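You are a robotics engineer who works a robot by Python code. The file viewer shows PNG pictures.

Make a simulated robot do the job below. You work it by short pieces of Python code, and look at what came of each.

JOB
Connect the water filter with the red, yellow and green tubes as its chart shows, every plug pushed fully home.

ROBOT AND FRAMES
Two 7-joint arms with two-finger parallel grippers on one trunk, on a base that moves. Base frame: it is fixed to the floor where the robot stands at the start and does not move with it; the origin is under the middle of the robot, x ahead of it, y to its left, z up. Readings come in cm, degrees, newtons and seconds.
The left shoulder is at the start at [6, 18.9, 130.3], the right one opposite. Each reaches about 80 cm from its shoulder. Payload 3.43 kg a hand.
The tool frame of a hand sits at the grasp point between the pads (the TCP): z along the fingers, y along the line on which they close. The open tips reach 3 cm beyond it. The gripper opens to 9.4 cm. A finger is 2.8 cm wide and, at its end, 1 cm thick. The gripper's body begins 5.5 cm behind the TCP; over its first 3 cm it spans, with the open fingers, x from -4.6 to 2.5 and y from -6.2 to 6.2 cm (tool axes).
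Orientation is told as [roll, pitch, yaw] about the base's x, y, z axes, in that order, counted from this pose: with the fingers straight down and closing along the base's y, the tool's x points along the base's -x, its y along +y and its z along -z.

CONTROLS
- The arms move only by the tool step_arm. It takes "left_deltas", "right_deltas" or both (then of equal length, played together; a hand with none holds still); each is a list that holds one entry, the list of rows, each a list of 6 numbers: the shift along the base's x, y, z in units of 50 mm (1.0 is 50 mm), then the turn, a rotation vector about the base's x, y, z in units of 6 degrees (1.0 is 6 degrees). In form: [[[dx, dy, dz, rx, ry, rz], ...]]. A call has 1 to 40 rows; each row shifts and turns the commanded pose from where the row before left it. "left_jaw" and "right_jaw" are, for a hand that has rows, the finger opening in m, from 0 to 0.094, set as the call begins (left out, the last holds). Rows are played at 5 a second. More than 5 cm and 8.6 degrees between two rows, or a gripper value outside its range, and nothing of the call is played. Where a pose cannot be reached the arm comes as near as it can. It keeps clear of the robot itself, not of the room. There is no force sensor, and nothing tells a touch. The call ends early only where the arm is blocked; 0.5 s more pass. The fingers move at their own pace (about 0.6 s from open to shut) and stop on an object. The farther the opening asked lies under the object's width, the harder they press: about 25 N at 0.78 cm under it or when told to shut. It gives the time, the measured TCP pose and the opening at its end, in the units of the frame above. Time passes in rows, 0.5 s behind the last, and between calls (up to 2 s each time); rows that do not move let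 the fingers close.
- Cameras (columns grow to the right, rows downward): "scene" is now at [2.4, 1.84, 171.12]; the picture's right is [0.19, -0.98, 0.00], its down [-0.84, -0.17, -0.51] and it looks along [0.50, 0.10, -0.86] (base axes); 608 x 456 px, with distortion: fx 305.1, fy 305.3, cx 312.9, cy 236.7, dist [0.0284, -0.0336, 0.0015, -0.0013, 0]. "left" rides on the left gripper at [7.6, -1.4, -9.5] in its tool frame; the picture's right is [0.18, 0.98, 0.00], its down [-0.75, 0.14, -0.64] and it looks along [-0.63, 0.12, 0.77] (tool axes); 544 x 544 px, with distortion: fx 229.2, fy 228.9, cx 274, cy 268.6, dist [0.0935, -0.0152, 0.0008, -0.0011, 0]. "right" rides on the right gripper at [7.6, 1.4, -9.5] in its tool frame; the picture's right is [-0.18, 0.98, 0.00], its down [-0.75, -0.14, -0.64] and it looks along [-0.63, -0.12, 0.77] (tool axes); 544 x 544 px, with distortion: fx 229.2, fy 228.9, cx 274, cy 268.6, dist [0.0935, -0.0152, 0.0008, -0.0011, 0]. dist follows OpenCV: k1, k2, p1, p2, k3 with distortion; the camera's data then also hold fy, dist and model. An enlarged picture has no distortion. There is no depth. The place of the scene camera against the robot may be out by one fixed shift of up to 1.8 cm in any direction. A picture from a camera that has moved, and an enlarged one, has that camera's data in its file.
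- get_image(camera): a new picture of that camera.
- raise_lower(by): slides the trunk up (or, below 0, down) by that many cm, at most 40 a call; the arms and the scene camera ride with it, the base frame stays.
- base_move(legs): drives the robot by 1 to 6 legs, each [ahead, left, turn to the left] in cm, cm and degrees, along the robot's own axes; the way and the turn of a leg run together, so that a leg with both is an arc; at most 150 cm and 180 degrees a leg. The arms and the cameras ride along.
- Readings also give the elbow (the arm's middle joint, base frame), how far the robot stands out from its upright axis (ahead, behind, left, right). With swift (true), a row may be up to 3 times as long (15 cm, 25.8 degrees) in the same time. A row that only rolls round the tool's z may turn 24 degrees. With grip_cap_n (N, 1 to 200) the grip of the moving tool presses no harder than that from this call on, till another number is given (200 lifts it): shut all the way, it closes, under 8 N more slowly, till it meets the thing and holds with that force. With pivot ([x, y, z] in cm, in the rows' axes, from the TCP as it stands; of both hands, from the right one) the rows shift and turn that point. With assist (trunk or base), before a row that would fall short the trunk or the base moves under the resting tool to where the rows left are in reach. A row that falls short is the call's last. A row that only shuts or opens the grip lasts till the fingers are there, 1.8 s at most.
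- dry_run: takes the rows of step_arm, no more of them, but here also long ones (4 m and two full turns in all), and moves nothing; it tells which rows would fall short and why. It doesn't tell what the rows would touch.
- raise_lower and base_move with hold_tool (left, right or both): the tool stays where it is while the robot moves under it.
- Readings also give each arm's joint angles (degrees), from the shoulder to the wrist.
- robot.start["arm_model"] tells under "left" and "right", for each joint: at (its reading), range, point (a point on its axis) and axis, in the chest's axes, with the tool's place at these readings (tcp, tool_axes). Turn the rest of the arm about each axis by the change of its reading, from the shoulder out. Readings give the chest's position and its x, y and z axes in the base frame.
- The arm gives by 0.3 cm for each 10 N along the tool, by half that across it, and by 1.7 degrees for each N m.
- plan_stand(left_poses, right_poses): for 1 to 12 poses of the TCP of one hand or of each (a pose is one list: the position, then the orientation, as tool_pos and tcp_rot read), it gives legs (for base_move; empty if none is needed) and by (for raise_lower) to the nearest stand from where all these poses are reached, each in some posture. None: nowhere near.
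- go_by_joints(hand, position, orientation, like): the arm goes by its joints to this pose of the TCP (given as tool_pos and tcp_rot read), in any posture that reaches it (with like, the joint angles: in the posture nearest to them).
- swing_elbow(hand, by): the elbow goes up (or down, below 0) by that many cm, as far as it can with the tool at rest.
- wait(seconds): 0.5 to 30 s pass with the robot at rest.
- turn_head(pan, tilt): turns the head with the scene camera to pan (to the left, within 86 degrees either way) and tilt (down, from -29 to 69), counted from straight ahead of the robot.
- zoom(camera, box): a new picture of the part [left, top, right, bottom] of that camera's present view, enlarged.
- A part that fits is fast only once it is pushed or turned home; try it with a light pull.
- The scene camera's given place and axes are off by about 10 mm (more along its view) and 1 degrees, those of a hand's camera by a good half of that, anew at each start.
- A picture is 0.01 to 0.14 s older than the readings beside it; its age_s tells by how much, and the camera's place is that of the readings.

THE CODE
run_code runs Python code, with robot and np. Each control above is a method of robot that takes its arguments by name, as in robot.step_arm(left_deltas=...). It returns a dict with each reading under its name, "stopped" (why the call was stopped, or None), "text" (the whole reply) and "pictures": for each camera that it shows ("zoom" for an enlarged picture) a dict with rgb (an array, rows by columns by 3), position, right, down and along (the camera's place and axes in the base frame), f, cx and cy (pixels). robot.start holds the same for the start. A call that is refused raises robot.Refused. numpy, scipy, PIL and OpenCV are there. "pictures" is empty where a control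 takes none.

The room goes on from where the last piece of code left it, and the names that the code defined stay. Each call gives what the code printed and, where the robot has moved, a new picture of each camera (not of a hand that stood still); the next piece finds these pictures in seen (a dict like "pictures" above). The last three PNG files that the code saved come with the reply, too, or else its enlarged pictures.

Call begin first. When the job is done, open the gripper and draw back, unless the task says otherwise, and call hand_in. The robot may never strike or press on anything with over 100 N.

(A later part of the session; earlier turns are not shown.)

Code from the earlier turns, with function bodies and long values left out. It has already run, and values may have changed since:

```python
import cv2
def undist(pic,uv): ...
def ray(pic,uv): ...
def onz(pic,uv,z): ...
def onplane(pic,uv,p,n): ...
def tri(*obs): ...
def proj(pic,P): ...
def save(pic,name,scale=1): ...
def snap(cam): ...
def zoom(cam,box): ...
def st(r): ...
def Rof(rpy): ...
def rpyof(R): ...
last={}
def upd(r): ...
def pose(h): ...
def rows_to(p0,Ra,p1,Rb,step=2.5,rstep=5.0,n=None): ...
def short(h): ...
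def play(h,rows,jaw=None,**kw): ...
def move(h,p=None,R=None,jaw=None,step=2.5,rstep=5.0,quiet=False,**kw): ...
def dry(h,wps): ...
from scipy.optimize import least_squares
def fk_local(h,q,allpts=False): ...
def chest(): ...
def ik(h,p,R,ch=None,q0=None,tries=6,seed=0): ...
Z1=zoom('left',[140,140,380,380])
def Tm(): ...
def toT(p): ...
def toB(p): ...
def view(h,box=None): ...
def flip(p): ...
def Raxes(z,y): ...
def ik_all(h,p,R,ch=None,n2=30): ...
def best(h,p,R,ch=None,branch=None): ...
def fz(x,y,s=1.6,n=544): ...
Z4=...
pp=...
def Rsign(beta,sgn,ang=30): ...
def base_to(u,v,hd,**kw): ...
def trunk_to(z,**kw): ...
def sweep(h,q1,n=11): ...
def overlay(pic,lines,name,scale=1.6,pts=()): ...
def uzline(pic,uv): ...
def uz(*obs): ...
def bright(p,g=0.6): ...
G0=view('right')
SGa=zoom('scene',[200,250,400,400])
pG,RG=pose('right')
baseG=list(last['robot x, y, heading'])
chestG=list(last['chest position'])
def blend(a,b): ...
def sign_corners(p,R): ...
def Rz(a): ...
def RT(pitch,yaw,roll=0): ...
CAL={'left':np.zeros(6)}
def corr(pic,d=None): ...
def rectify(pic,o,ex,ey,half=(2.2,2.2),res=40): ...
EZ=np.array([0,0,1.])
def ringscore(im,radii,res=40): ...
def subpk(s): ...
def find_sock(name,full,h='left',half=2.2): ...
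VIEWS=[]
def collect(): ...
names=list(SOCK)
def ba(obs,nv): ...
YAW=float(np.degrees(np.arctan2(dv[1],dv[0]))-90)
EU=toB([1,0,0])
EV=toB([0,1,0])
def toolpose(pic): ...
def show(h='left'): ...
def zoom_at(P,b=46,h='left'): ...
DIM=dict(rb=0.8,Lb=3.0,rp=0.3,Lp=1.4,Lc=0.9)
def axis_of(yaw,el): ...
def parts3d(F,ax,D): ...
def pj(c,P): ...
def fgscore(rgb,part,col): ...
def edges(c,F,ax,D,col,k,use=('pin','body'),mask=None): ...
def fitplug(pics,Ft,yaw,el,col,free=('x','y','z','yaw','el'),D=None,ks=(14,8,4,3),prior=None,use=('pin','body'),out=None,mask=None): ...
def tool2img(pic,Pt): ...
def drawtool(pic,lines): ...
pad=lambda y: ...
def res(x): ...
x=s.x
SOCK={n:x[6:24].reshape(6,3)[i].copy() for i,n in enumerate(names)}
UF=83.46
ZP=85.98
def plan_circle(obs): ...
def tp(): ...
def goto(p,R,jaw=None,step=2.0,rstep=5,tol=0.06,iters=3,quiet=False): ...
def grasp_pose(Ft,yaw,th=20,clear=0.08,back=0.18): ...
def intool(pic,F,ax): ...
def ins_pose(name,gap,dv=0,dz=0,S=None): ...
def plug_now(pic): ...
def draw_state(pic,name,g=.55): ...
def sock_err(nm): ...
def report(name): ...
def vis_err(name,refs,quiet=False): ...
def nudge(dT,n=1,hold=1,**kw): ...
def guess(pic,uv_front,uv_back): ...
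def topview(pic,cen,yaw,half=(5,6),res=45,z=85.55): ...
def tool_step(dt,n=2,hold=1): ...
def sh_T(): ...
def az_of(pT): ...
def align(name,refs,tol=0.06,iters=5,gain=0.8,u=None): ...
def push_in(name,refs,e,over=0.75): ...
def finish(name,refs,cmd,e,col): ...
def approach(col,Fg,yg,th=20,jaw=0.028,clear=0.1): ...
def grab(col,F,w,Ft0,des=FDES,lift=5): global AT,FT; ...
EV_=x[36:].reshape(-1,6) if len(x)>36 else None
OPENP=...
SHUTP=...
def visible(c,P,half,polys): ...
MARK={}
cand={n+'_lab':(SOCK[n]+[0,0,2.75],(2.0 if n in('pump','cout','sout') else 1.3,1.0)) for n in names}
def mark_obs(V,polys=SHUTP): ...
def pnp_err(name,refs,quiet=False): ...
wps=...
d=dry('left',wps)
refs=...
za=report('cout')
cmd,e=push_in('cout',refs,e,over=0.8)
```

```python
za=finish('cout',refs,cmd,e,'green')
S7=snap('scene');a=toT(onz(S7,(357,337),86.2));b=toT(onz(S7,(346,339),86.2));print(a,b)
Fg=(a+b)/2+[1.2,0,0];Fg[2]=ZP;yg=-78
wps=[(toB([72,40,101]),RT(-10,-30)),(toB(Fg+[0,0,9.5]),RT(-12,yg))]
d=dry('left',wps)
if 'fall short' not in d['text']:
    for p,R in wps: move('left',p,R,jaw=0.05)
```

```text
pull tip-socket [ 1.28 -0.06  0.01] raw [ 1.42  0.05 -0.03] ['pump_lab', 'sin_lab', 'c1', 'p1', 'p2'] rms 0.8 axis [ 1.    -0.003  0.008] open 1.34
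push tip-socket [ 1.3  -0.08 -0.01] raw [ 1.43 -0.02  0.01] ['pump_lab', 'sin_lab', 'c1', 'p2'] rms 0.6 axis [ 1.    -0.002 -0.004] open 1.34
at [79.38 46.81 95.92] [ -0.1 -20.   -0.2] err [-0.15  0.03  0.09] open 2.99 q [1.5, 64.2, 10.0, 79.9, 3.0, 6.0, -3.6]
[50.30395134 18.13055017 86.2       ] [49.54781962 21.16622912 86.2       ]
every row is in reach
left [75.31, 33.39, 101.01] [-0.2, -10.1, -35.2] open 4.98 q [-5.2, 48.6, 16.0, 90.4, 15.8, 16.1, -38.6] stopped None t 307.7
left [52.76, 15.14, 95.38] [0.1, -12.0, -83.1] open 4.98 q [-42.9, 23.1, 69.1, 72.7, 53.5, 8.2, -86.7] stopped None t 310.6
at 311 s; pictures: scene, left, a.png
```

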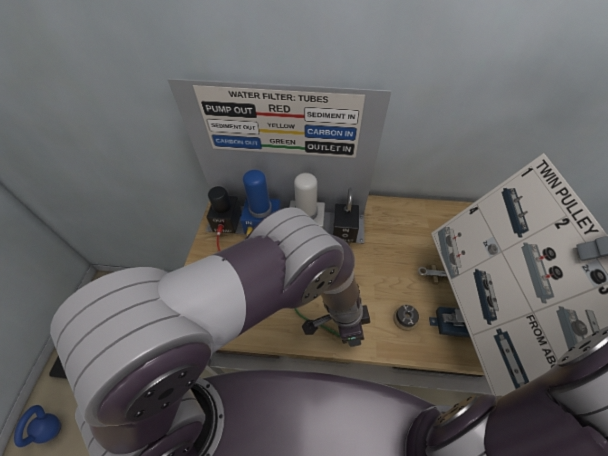

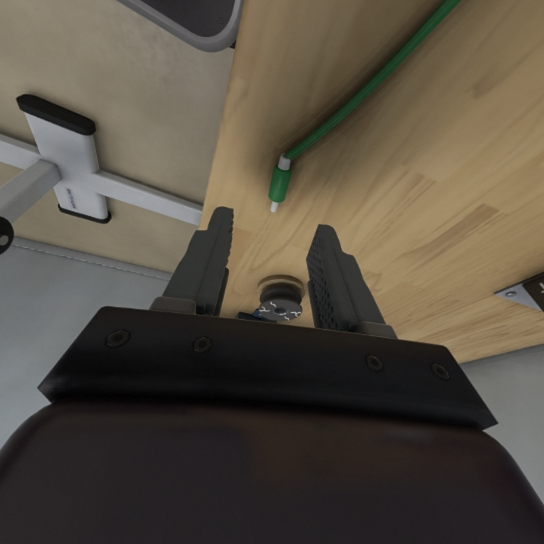

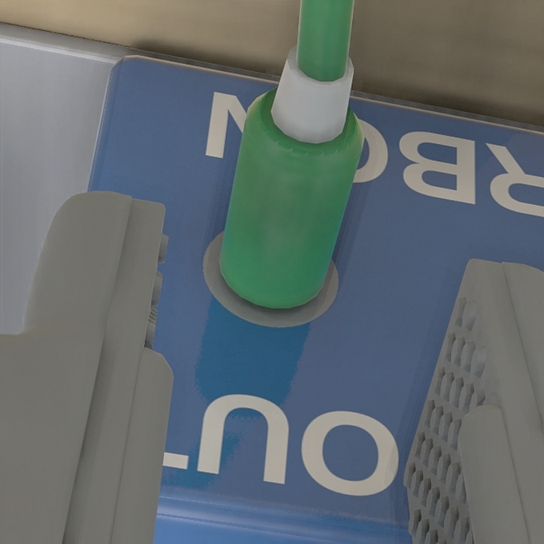

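```python
V=view('left');Fg,yg=guess(V,(277,198),(283,171));print(Fg,yg)
F,w,Ft0,at0=approach('green',Fg,yg,th=21)
```

```text
[52.23718156 17.59609875 85.98      ] -77.27185534174069
fit {'x': 52.14, 'y': 17.74, 'z': 85.98, 'yaw': -77.42, 'el': 0.0} med res 0.94 n 95
every row is in reach
at [51.55 19.97 92.13] [ -0.2 -21.1 -77.5] err [-0.05 -0.14  0.21] open 2.79 q [-39.0, 17.3, 95.9, 47.5, 80.0, 13.0, -115.3]
at [51.77 20.15 89.93] [  0.3 -21.  -77.1] err [ 0.16  0.05 -0.09] open 2.79 q [-38.8, 24.2, 93.2, 45.9, 92.9, 12.3, -128.3]
fit {'x': 52.2, 'y': 17.48, 'z': 85.6, 'yaw': -77.73, 'el': 0.0} med res 0.44 n 85
in tool F [-0.97 -0.2   5.01] lean 21.0 side -0.8
at 314 s; pictures: scene, left, b.png, a.png
```

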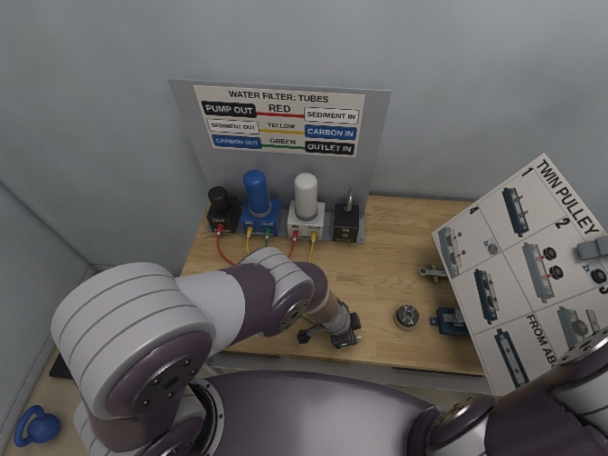

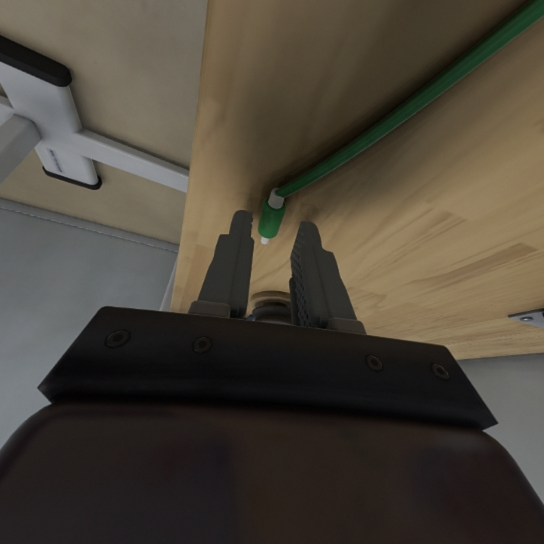

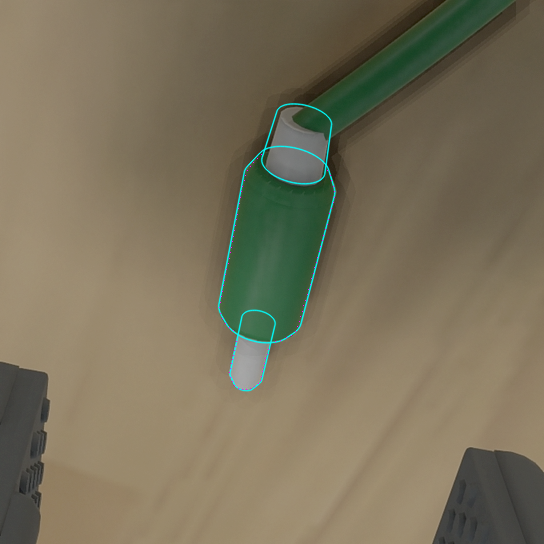

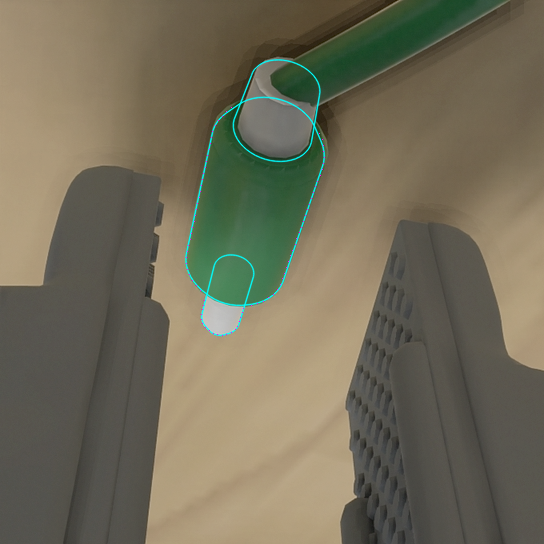

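```python
z=view('left',[220,176,330,286]);F2,ax2,w2=fitplug([z],toT(F),w['yaw'],0,'green',free=('x','y','z','yaw','el'),ks=(6,4,3));intool(z,F2,ax2)
grab('green',F,w,Ft0,des=np.array([-1.45,0,3.3]),lift=6)
```

```text
fit {'x': 52.2, 'y': 17.47, 'z': 85.59, 'yaw': -77.95, 'el': 0.7} med res 0.43 n 85
in tool F [-0.98 -0.21  5.03] lean 20.3 side -1.0
fit {'x': 52.09, 'y': 17.39, 'z': 85.82, 'yaw': -78.09, 'el': 0.0} med res 0.49 n 81
in tool F [-1.55 -0.06  3.36] lean 20.9 side -1.1
left [53.18, 15.25, 88.4] [0.3, -20.8, -82.2] open 1.3 q [-39.1, 29.9, 91.6, 43.3, 99.0, 12.4, -134.3] stopped None t 316.2
left [53.26, 15.3, 94.32] [0.1, -20.8, -82.3] open 1.3 q [-39.0, 17.1, 84.8, 62.5, 97.0, 12.3, -132.3] stopped None t 317.7
at 318 s; pictures: scene, left, a.png
```

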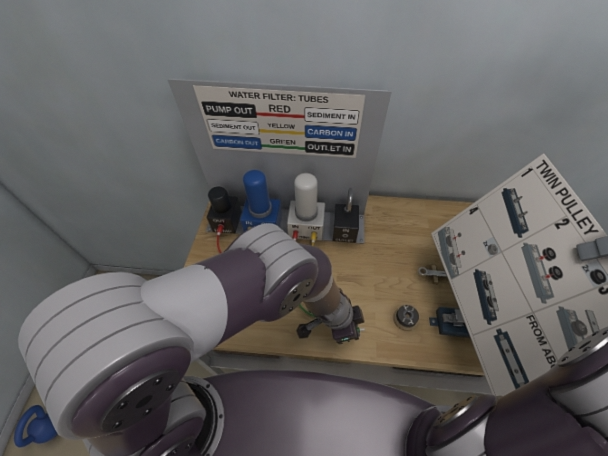

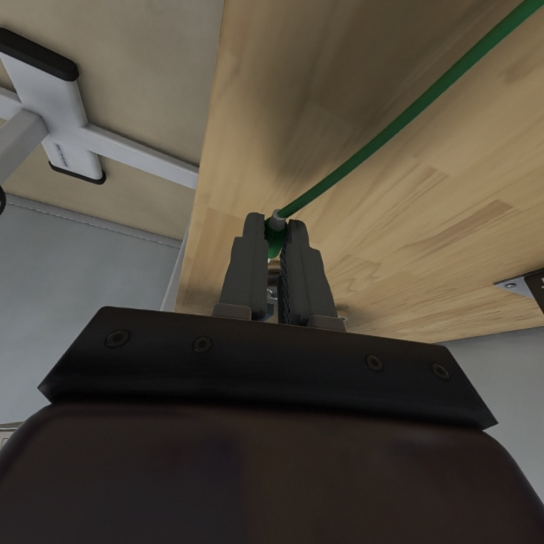

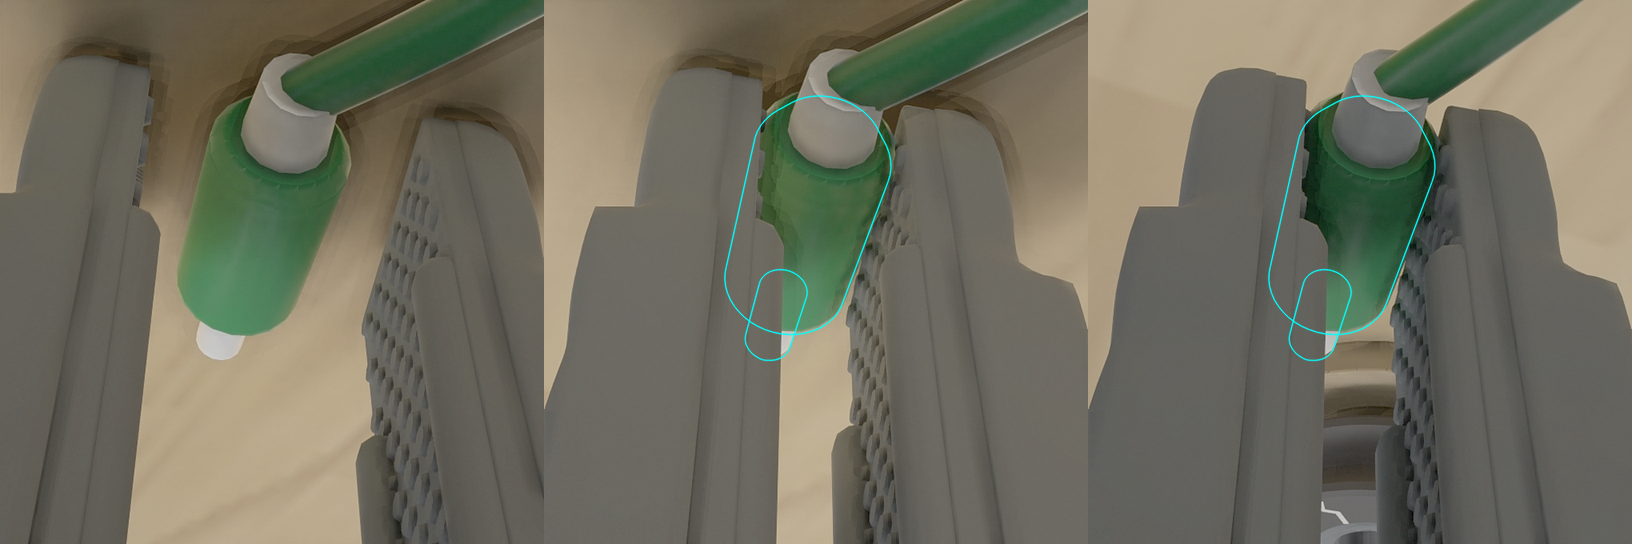

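```python
FT=np.array([-1.45,-0.01,3.35])
wps=[(toB([59,20,96]),RT(-14,-70)),(toB([68,20.5,96]),RT(-14,-45)),(toB([74,21.5,95]),RT(-16,-12)),ins_pose('out',2.0),ins_pose('out',-2.4)]
d=dry('left',wps)
if 'fall short' not in d['text']:
    for p,R in wps[:4]: move('left',p,R,step=1.2,rstep=3.5)
    refs=[]
    pnp_err('out',refs)
    goto(*ins_pose('out',0.5),step=0.6,iters=2,tol=0.12)
    e=align('out',refs,tol=0.08,iters=3,gain=0.6)
    za=report('out');save(draw_state(za,'out'),'a.png',1.3);short('left')
```

```text
every row is in reach
left [60.56, 14.62, 96.04] [0.3, -14.0, -75.0] open 1.3 q [-35.0, 44.2, 34.1, 87.5, 74.4, 7.9, -107.4] stopped None t 319.6
left [69.43, 14.4, 95.8] [0.3, -14.1, -50.7] open 1.3 q [-29.9, 71.1, -9.5, 97.4, 25.5, 7.8, -39.4] stopped None t 321.5
left [75.56, 15.07, 95.22] [-0.6, -16.1, -16.6] open 1.3 q [-28.5, 77.7, -11.7, 85.0, -18.3, 14.1, 35.2] stopped None t 324.0
left [79.11, 14.64, 92.02] [0.4, -20.8, -5.4] open 1.3 q [-28.8, 87.2, -12.6, 71.6, -34.1, 18.7, 60.8] stopped None t 325.1
tip-socket [-1.82 -0.18 -0.08] raw [-1.82 -0.18 -0.08] [] rms 0.0 axis [ 1.    -0.003 -0.003] open 1.3
at [79.07 21.86 92.13] [  0.  -21.2   0.3] err [0.05 0.07 0.03] open 1.3 q [-27.9, 89.0, -13.2, 67.8, -30.2, 20.3, 56.3]
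tip-socket [-0.46  0.15  0.05] raw [-0.44  0.1   0.04] ['sin_lab', 'sout_lab'] rms 0.2 axis [1.    0.006 0.005] open 1.3
tip-socket [-0.41  0.02  0.05] raw [-0.31 -0.08  0.05] ['sin_lab', 'sout_lab', 's2'] rms 0.5 axis [1.    0.007 0.004] open 1.3
tip-socket [-0.31 -0.08  0.05] axis [1.    0.007 0.004] open 1.3
left [80.66, 14.57, 92.09] [0.0, -21.1, -4.8] open 1.3 q [-28.0, 89.2, -13.3, 67.3, -30.0, 20.6, 56.1] stopped None t 327.0
at 327 s; pictures: scene, left, a.png
```

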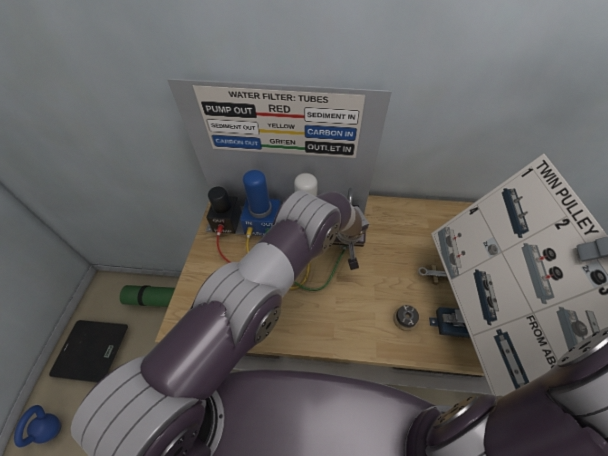

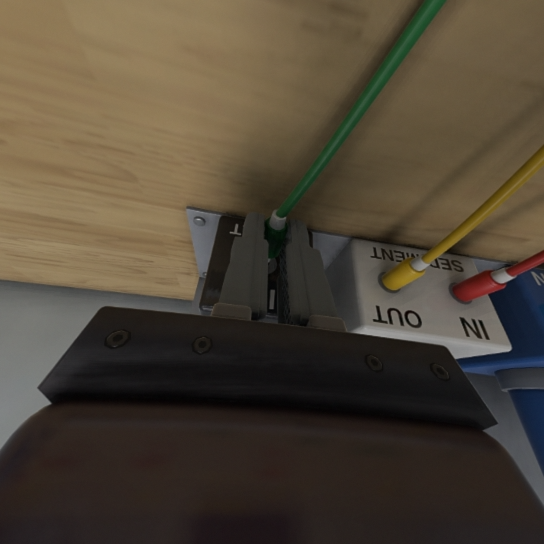

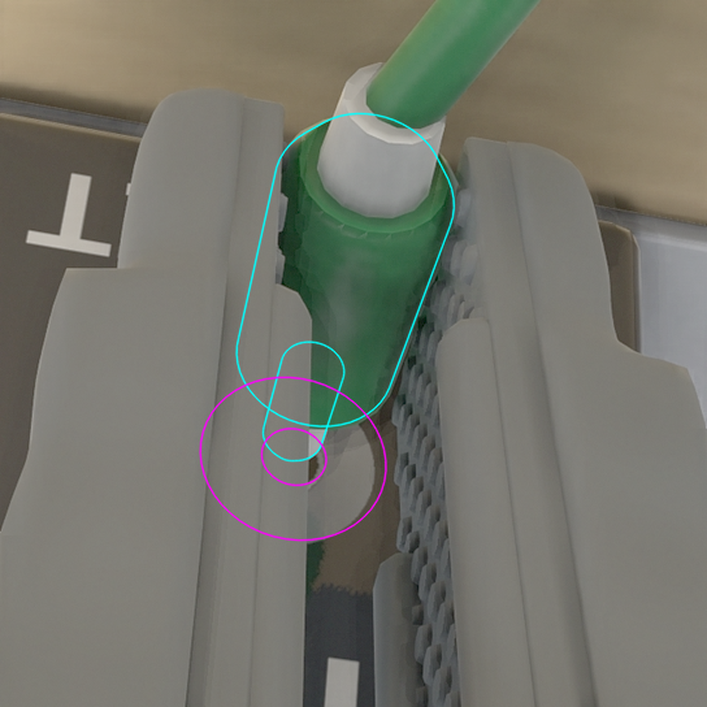

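```python
cmd,e=push_in('out',refs,e,over=0.8)
```

```text
cmd 0.1 tip-socket [-0.01  0.05 -0.02] raw [-0.05  0.11 -0.  ] ['sin_lab', 'sout_lab', 's2'] rms 0.3 axis [1.    0.005 0.004] open 1.3
cmd 0.55 tip-socket [0.36 0.01 0.03] raw [ 0.25 -0.02 -0.08] ['sin_lab', 'sout_lab', 's2'] rms 0.6 axis [1.    0.003 0.002] open 1.3
cmd 1.0 tip-socket [0.75 0.01 0.05] raw [ 0.76 -0.02  0.05] ['sin_lab', 'sout_lab', 's2'] rms 0.2 axis [1.    0.003 0.001] open 1.3
cmd 1.5 tip-socket [ 0.9  -0.    0.04] raw [ 0.83 -0.04 -0.06] ['sin_lab', 'sout_lab', 's2'] rms 0.5 axis [ 1.     0.002 -0.006] open 1.3
cmd 1.92 tip-socket [ 1.31 -0.01  0.01] raw [ 1.25 -0.04  0.02] ['sin_lab', 'sout_lab', 's2'] rms 0.4 axis [ 1.     0.004 -0.008] open 1.31
cmd 2.17 tip-socket [ 1.36  0.04 -0.03] raw [ 1.3   0.14 -0.16] ['sin_lab', 'sout_lab', 's2'] rms 0.6 axis [ 1.     0.004 -0.011] open 1.31
left [82.51, 14.39, 92.04] [0.0, -20.3, -4.9] open 1.31 q [-26.7, 94.0, -14.7, 57.3, -20.8, 26.8, 45.2] stopped None t 331.7
at 332 s; pictures: scene, left, a.png
```

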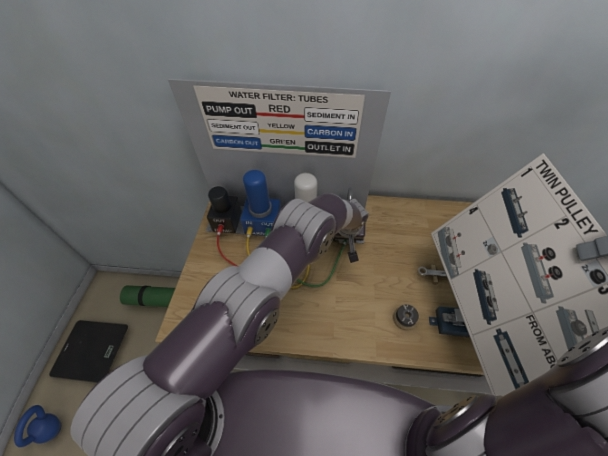

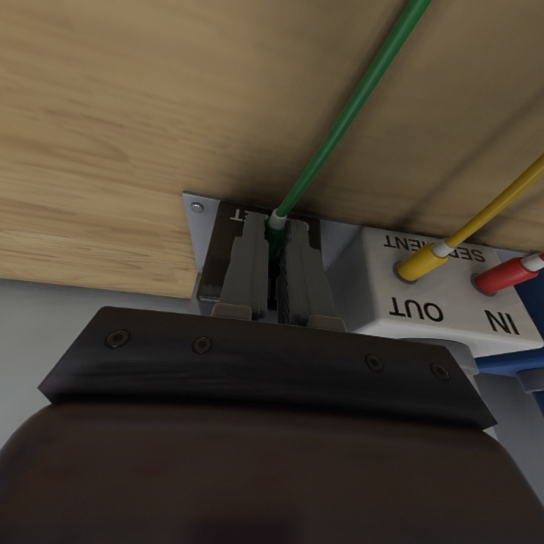

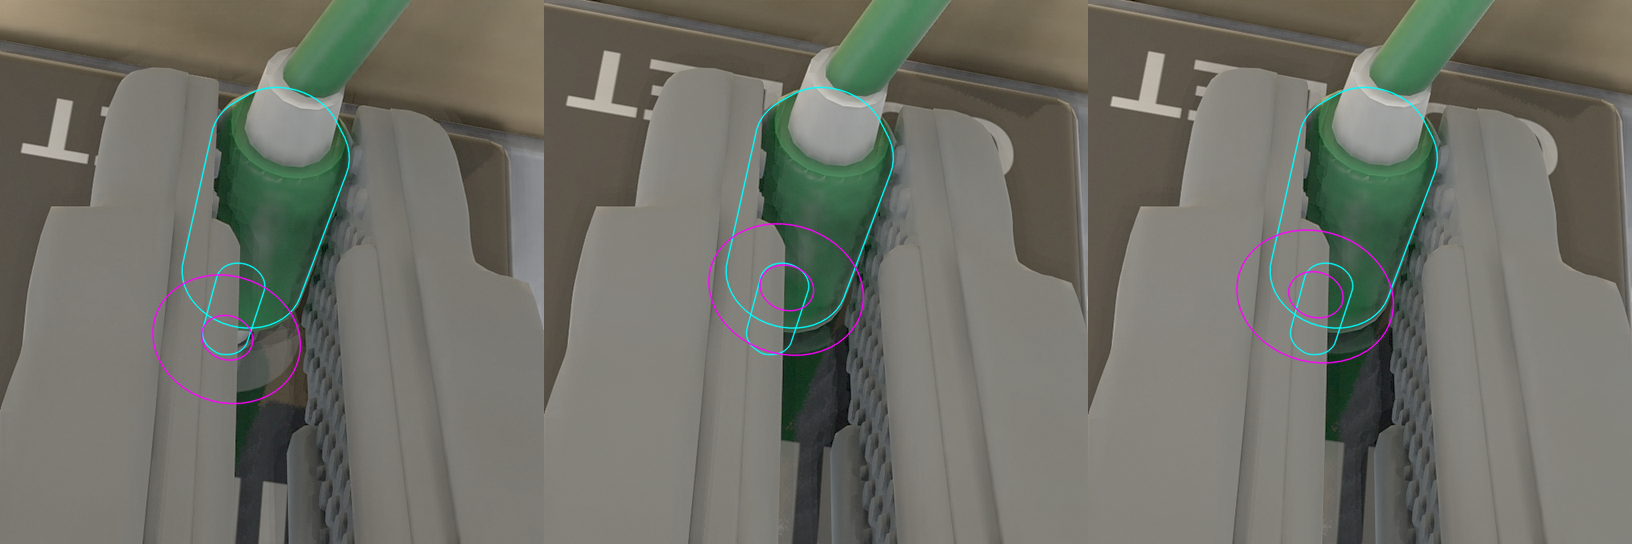

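```python
za=finish('out',refs,cmd,e,'green')
wps=[(toB([72,30,104]),RT(-12,-10)),(toB([70,62,104]),RT(-15,-40)),(toB([75,66,101]),RT(-25,-65))]
d=dry('left',wps)
if 'fall short' not in d['text']:
    for p,R in wps: move('left',p,R,jaw=0.094)
    Zs=view('left',[130,90,380,340]);save(flip(Zs),'b.png',1.6)
sA=zoom('scene',[180,170,400,335]);save(sA,'c.png',1.5)
```

```text
pull tip-socket [1.35 0.03 0.01] raw [ 1.45 -0.02 -0.06] ['sin_lab', 'sout_lab', 's2'] rms 0.4 axis [1.    0.004 0.006] open 1.31
push tip-socket [ 1.34  0.01 -0.02] raw [ 1.35 -0.08 -0.05] ['sin_lab', 'sout_lab', 's2'] rms 0.4 axis [ 1.     0.006 -0.002] open 1.31
at [79.3  21.69 96.18] [ -0.1 -21.1   0.3] err [0.14 0.02 0.16] open 3.0 q [-27.8, 82.3, -12.5, 72.3, -28.2, 21.5, 53.9]
every row is in reach
left [74.27, 23.43, 104.18] [0.4, -12.1, -15.2] open 9.4 q [-20.4, 57.9, -8.6, 102.4, -9.7, 16.6, 20.5] stopped None t 338.5
left [75.43, 55.63, 103.72] [-0.6, -14.8, -44.7] open 9.4 q [26.9, 53.0, 2.6, 96.4, 33.0, 25.8, -95.2] stopped None t 342.1
left [80.36, 58.99, 101.42] [0.6, -24.9, -70.4] open 9.4 q [32.7, 71.3, -2.4, 69.6, 33.8, 49.4, -121.1] stopped None t 343.9
at 344 s; pictures: scene, left, a.png, b.png, c.png
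```

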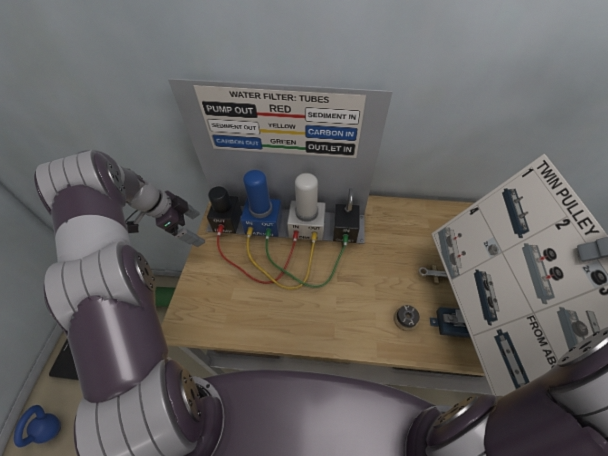

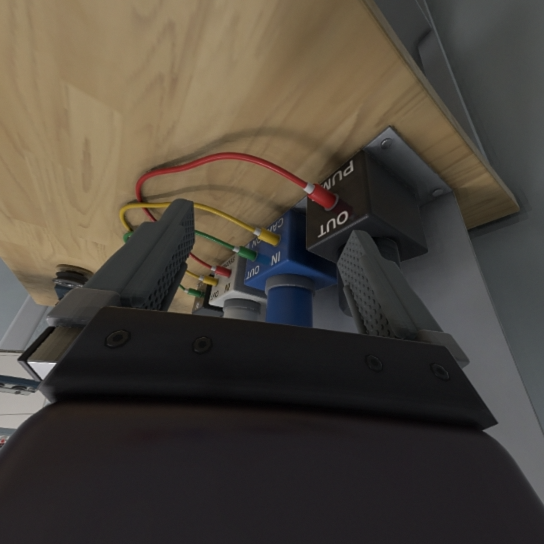

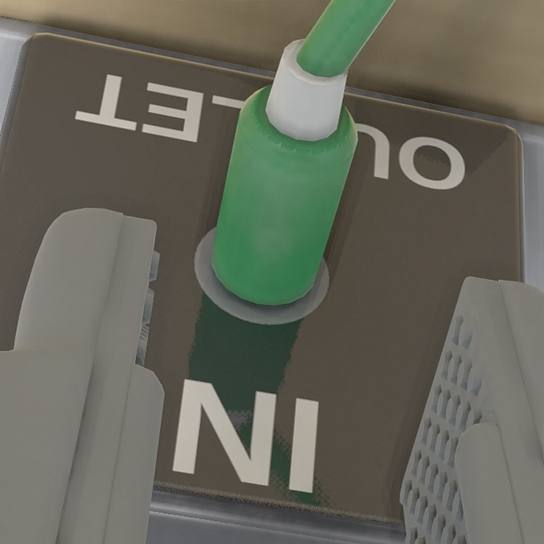

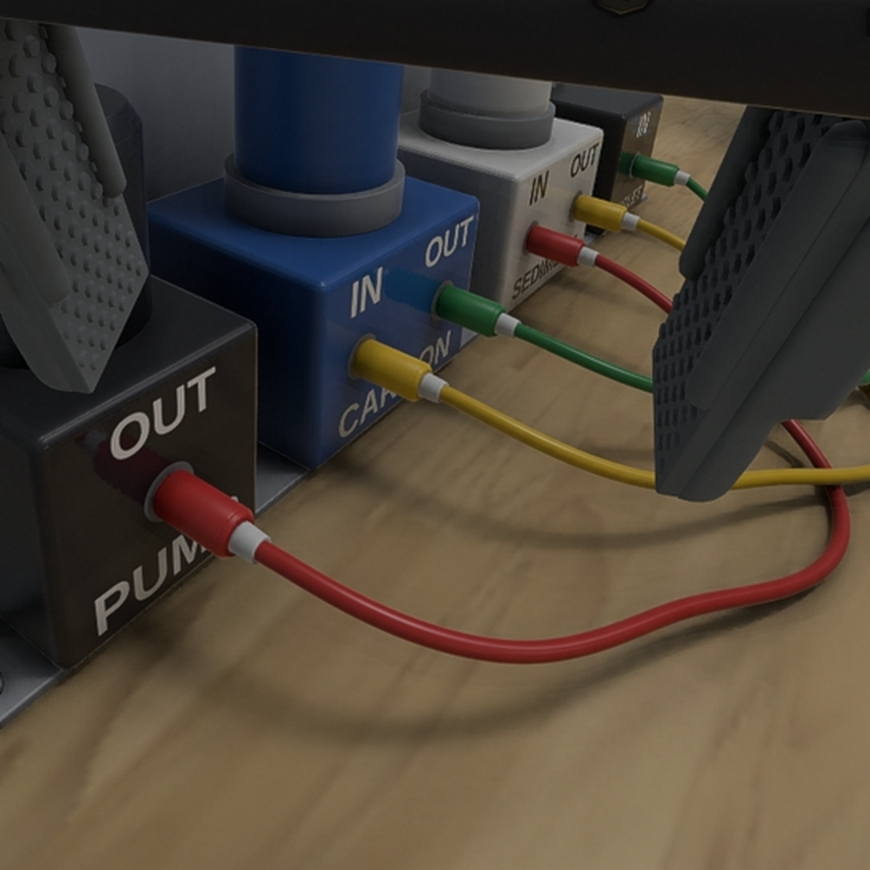

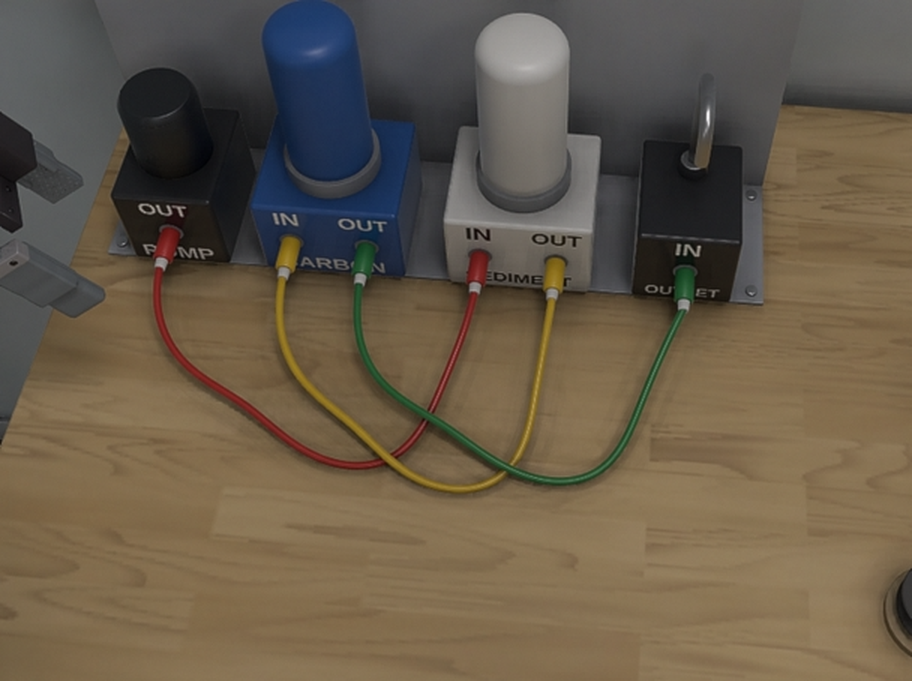

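```python
move('left',toB([66,70,108]),RT(-15,-50));move('left',toB([50,76,112]),RT(0,-20))
G4=view('right');save(blend(G0,G4),'a.png')
gT=toT(pG);print('grasp',gT)
bG=toT([baseG[0],baseG[1],0]);print(bG,baseG[2]-YAW)
for du in (-20,-12,-4):
    print(du,best('right',toB(gT+[du,1,0]),RG,[chestG[0],chestG[1],140,baseG[2]],'f'),best('right',toB(gT+[du,1,10]),RG,[chestG[0],chestG[1],140,baseG[2]],'f'))
# original corners and the wheel in the same scene picture
for nm,uv in dict(BL=(68,315),BR=(484,397),wheelL=(516,441),wheelC=(555,444)).items(): print(nm,toT(onz(SGa,uv,85.5)).round(1))
print('left cam originals',[toT(tri((corr(Z1),fz(*a)),(corr(Z4),fz(*b)))[0]).round(1) for a,b in (pp['signFL'],pp['plateBL'],pp['strutB'],pp['cin'])])
for nm,uv in dict(red=(355,466),yel=(460,489),grn=(560,483)).items(): print(nm,toT(onz(sA,(uv[0]/1.5,uv[1]/1.5),85.7)).round(1))
print('pump plug in scene',toT(onz(sA,(170/1.5,233/1.5),89.5)).round(1))
```

```text
left [72.08, 63.82, 107.75] [0.1, -15.4, -55.3] open 9.4 q [38.8, 49.5, 2.2, 93.3, 26.1, 37.3, -109.1] stopped None t 345.3
left [56.41, 71.17, 111.99] [-0.1, 0.3, -25.0] open 9.4 q [53.0, 31.9, 5.3, 112.8, -0.1, 30.2, -71.7] stopped None t 347.4
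grasp [ 76.28518558  29.79357918 109.87      ]
[28.2067501  19.64302546  0.        ] 9.295854180641651
-20 (39, [-29.0, 52.0, 16.0, 102.0, -125.0, -39.0, -98.0]) (30, [-29.0, 39.0, 7.0, 112.0, -134.0, -46.0, -86.0])
-12 (25, [-23.0, 65.0, -1.0, 94.0, -139.0, -48.0, -88.0]) (20, [-23.0, 52.0, -5.0, 102.0, -144.0, -55.0, -80.0])
-4 (16, [-18.0, 77.0, -9.0, 76.0, -148.0, -61.0, -79.0]) (14, [-18.0, 63.0, -9.0, 82.0, -150.0, -68.0, -75.0])
BL [60.9 53.8 85.5]
BR [59.7 11.  85.5]
wheelL [56.3  7.8 85.5]
wheelC [56.6  4.1 85.5]
left cam originals [array([62.5, 51.6, 84.7]), array([81.7, 51.7, 84.8]), array([80.8, 43. , 84.8]), array([83.9, 52.3, 89.1])]
red [65.3 46.1 85.7]
yel [63.9 38.  85.7]
grn [64.9 30.6 85.7]
pump plug in scene [83.1 63.5 89.5]
at 347 s; pictures: scene, left, a.png
```

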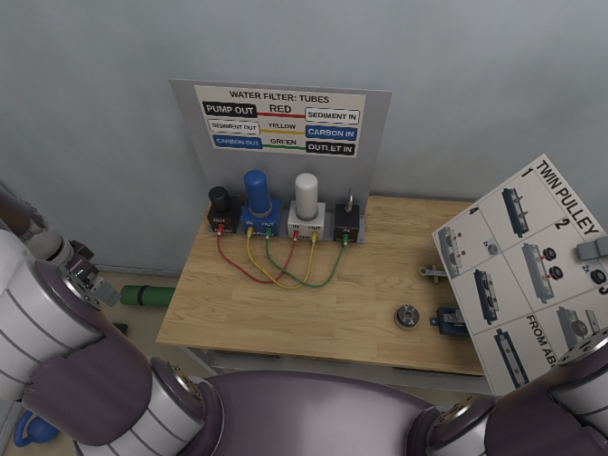

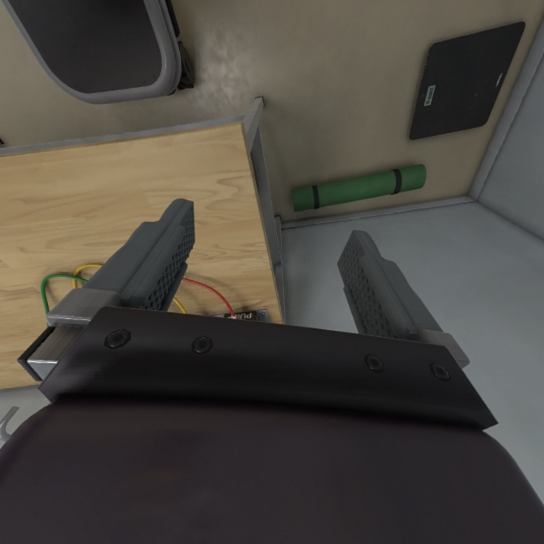

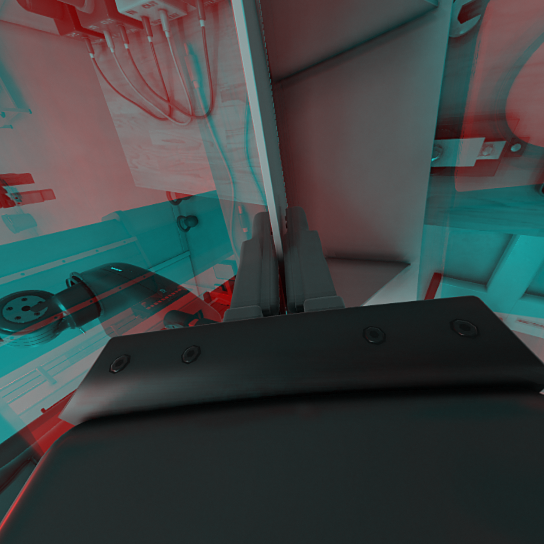

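```python
trunk_to(140,hold_tool='right');short('right')
old=lambda p:Rz(-6)@np.array(p,float)
wps=[(old(tp_),Rz(yw)@RG) for tp_,yw in (([61,-8,128],-65),([64,5,127],-45),([64,20,126],-25),([62.3,31.5,123.8],-10))]
d=dry('right',wps)
if 'fall short' not in d['text']:
    for p,R in wps:
        r=move('right',p,R,step=1.5,rstep=2.5)
        if r['stopped']: break
    else:
        base_to(28.2,19.6,9.3);short('right');print(toT(pose('right')[0]),toT(pose('left')[0]))
```

```text
chest [23.03, 25.93, 140.02] None
right [54.91, -22.86, 127.87] [-31.1, 12.8, 176.3] open 0.73 q [53.4, 31.5, 23.5, 75.5, -152.0, -72.7, -73.5] stopped None t 349.5
every row is in reach
right [59.83, -14.33, 127.87] [-31.5, 13.1, -169.1] open 0.73 q [40.0, 28.3, 25.0, 79.1, -151.9, -71.6, -75.6] stopped None t 351.4
right [64.14, -1.72, 126.99] [-31.0, 13.0, -148.7] open 0.73 q [20.1, 27.3, 26.4, 81.1, -151.9, -69.2, -76.9] stopped None t 353.8
right [65.63, 13.33, 126.01] [-30.8, 13.3, -129.0] open 0.73 q [-2.2, 29.4, 26.3, 79.5, -150.6, -67.9, -75.6] stopped None t 356.8
right [65.34, 25.06, 123.9] [-31.3, 12.7, -113.8] open 0.73 q [-18.6, 38.1, 23.7, 71.3, -150.6, -69.8, -73.3] stopped None t 358.9
base [27.6 19.2] 9.5 None
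right [71.32, 23.4, 123.95] [-31.2, 12.9, -103.1] open 0.73 q [-18.5, 38.1, 23.7, 71.2, -150.6, -69.9, -73.6] stopped None t 360.8
[ 68.95966728  29.64231246 123.95      ] [ 47.99756986  72.07814015 121.77      ]
at 361 s; pictures: scene, right, left
```

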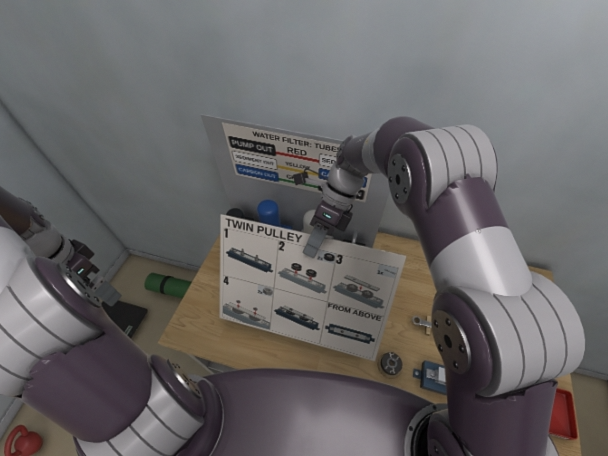

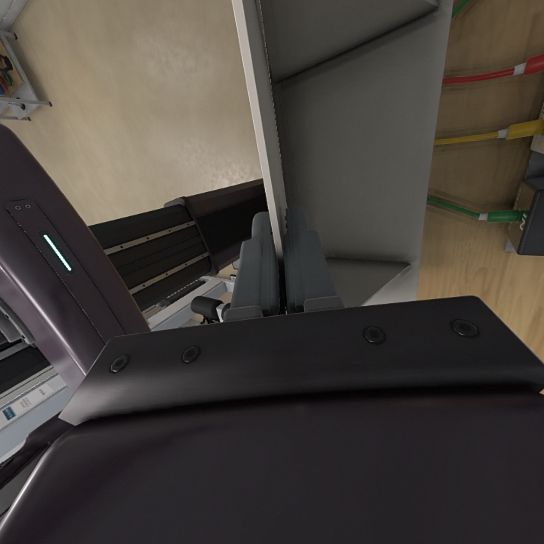

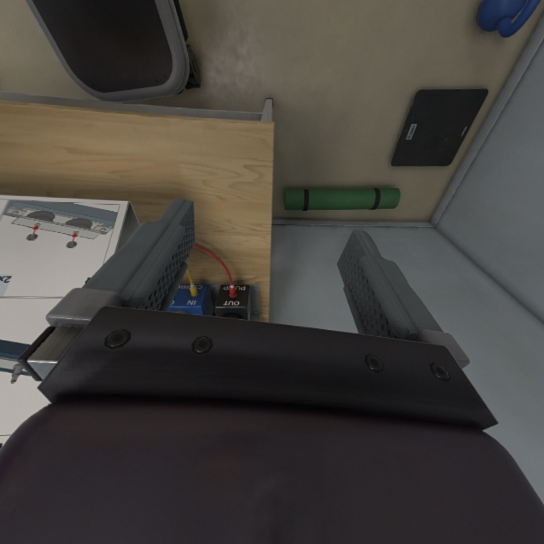

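```python
wps=[(toB(gT+[-14,0.5,9]),RG),(toB(gT+[-19.5,0.5,6]),RG),(toB(gT+[-19.5,0.5,1.2]),RG)]
d=dry('right',wps+[(toB(gT+[-19.5,0.5,0]),RG),(toB(gT+[-3,0.5,0]),RG)])
if 'fall short' not in d['text']:
    for p,R in wps: move('right',p,R,step=1.0)
wl=[(toB([60,68,108]),RT(-15,-50)),(toB([66,66,101]),RT(-25,-72))]
d=dry('left',wl)
if 'fall short' not in d['text']:
    for p,R in wl: move('left',p,R)
    Zs=view('left',[110,70,380,340]);save(flip(Zs),'b.png',1.6)
print(toT(pose('right')[0])-gT)
```

```text
every row is in reach
right [64.87, 24.75, 118.96] [-31.4, 12.9, -103.7] open 0.73 q [-23.6, 33.0, 32.3, 81.5, -144.1, -56.4, -78.4] stopped None t 363.0
right [59.09, 25.0, 115.72] [-31.3, 12.9, -103.8] open 0.73 q [-28.1, 28.9, 39.5, 88.8, -136.1, -46.8, -84.8] stopped None t 364.9
right [59.38, 25.09, 111.14] [-31.2, 12.9, -103.8] open 0.73 q [-28.0, 36.4, 41.4, 83.5, -133.2, -43.9, -89.0] stopped None t 366.2
every row is in reach
left [65.64, 62.35, 108.02] [0.0, -15.0, -55.2] open 9.4 q [42.6, 55.3, 11.6, 92.8, 33.3, 27.4, -132.7] stopped None t 368.7
left [71.78, 59.77, 100.94] [-0.1, -25.1, -77.0] open 9.4 q [37.6, 77.5, 6.2, 67.3, 30.9, 46.0, -143.9] stopped None t 370.8
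[-19.21832964   0.3644256    1.16      ]
at 371 s; pictures: scene, right, left, b.png
```

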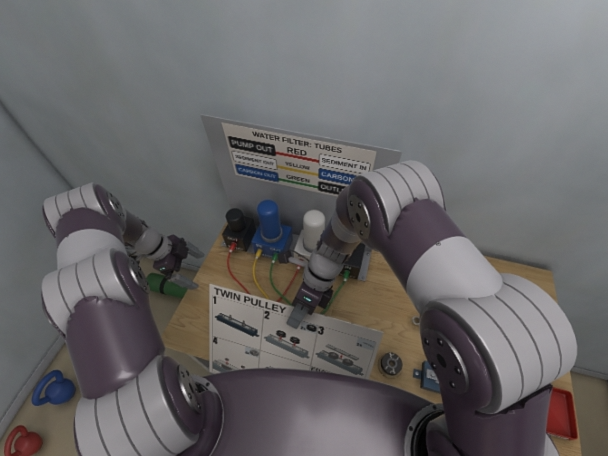

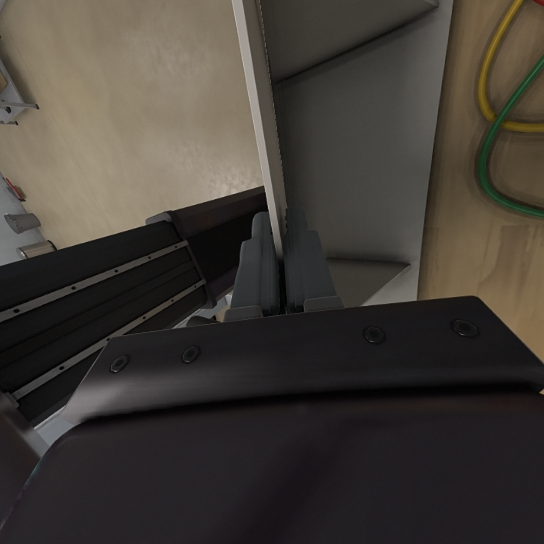

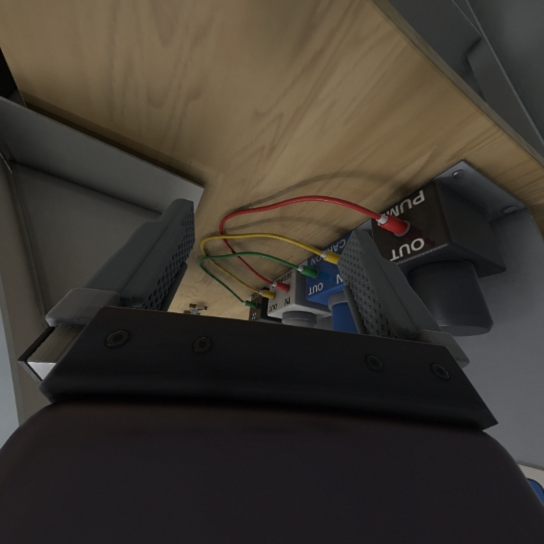

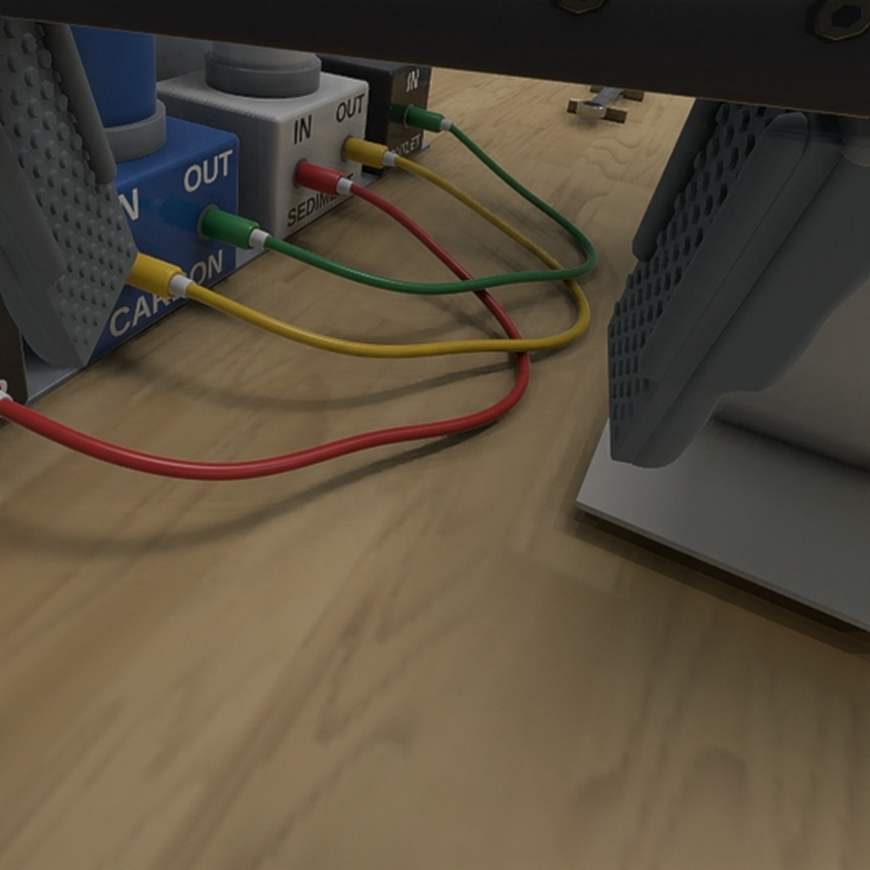

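```python
def nudgeR(dT,n=1,hold=1,**kw):
    d=toB(dT)/5/n;r=play('right',[list(d)+[0,0,0]]*n+[[0]*6]*hold,**kw)
    print('off',(toT(pose('right')[0])-gT).round(2),last['right_tcp_rot'],last['right_opening'],r['stopped']);return r
zz=[]
nudgeR([0,0,-0.8],n=3);zz.append(view('left',[160,140,252,232]))
nudgeR([0,0,-0.2]);zz.append(view('left',[160,140,252,232]))
nudgeR([0,0,-0.2]);zz.append(view('left',[160,140,252,232]))
save(np.hstack([flip(z) for z in zz]),'a.png')
```

```text
off [-19.25   0.46   0.38] [-30.8, 13.4, -103.9] 0.73 None
off [-19.28   0.47   0.3 ] [-30.9, 13.2, -103.8] 0.73 None
off [-19.22   0.42   0.15] [-30.9, 13.3, -103.9] 0.73 None
at 373 s; pictures: scene, right, a.png
```

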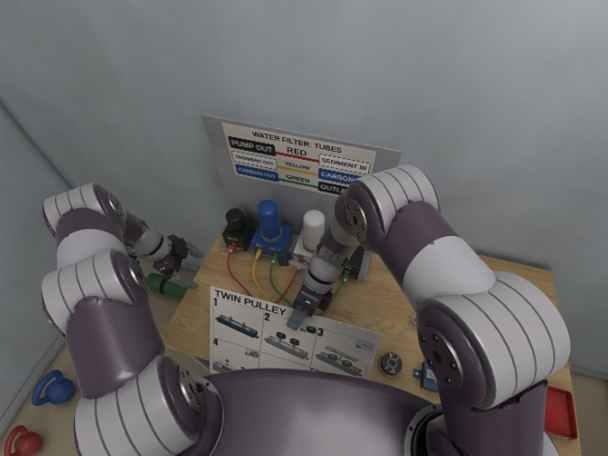

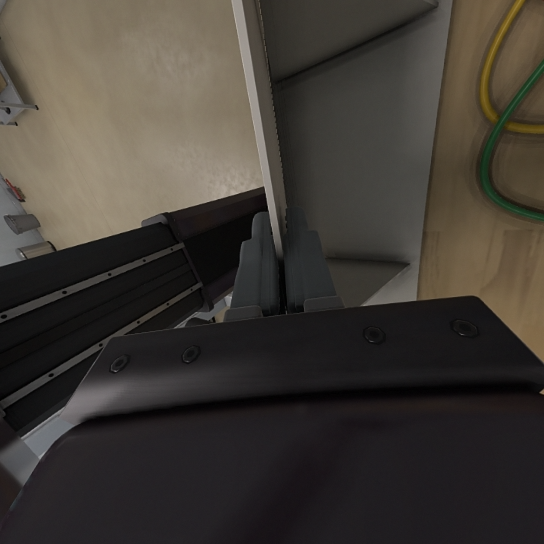

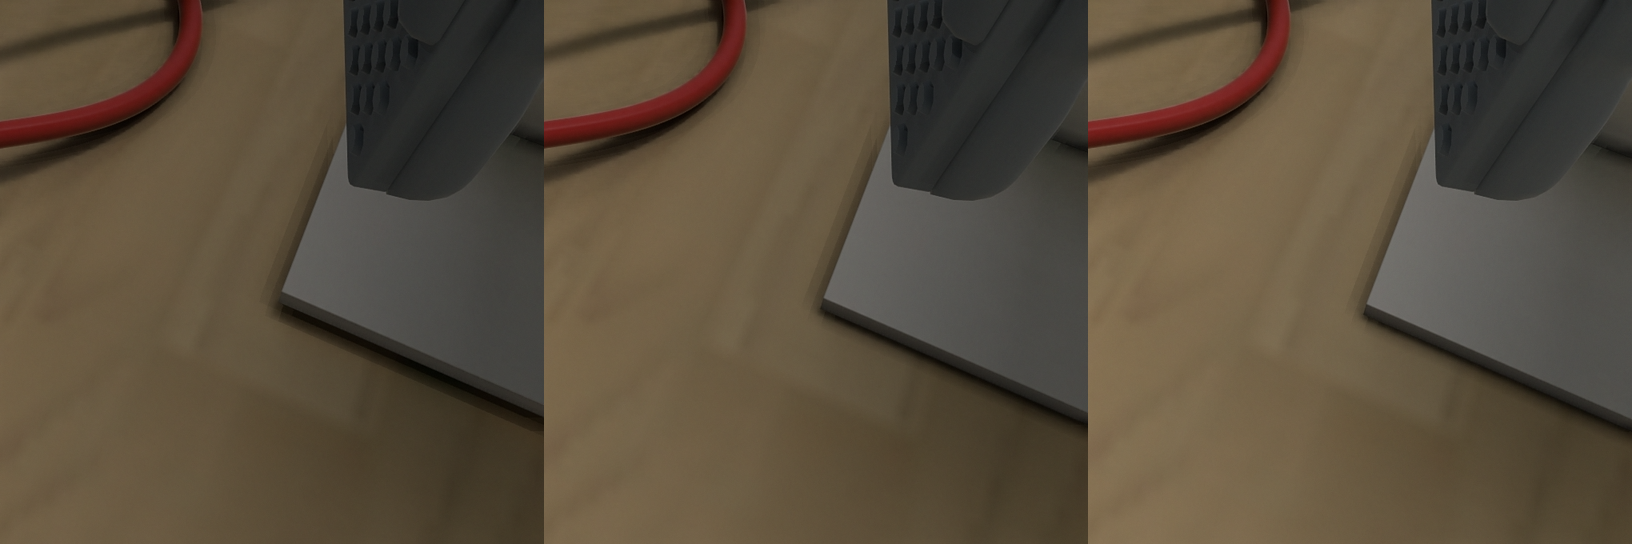

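```python
nudgeR([0,0,-0.15]);zz=[zz[-1],view('left',[160,140,252,232])]
save(np.hstack([flip(z) for z in zz]),'a.png')
vs=[]
for i in range(2):
    nudgeR([3,0,0],n=8);vs.append(flip(view('left',[130,90,370,330])))
save(np.hstack(vs),'b.png',1.4)
```

```text
off [-19.21   0.42   0.12] [-31.0, 13.4, -103.9] 0.73 None
off [-16.54   0.48   0.38] [-32.6, 13.0, -104.0] 0.88 None
off [-13.81   0.3    0.65] [-34.2, 12.6, -104.5] 1.23 None
at 378 s; pictures: scene, right, a.png, b.png
```

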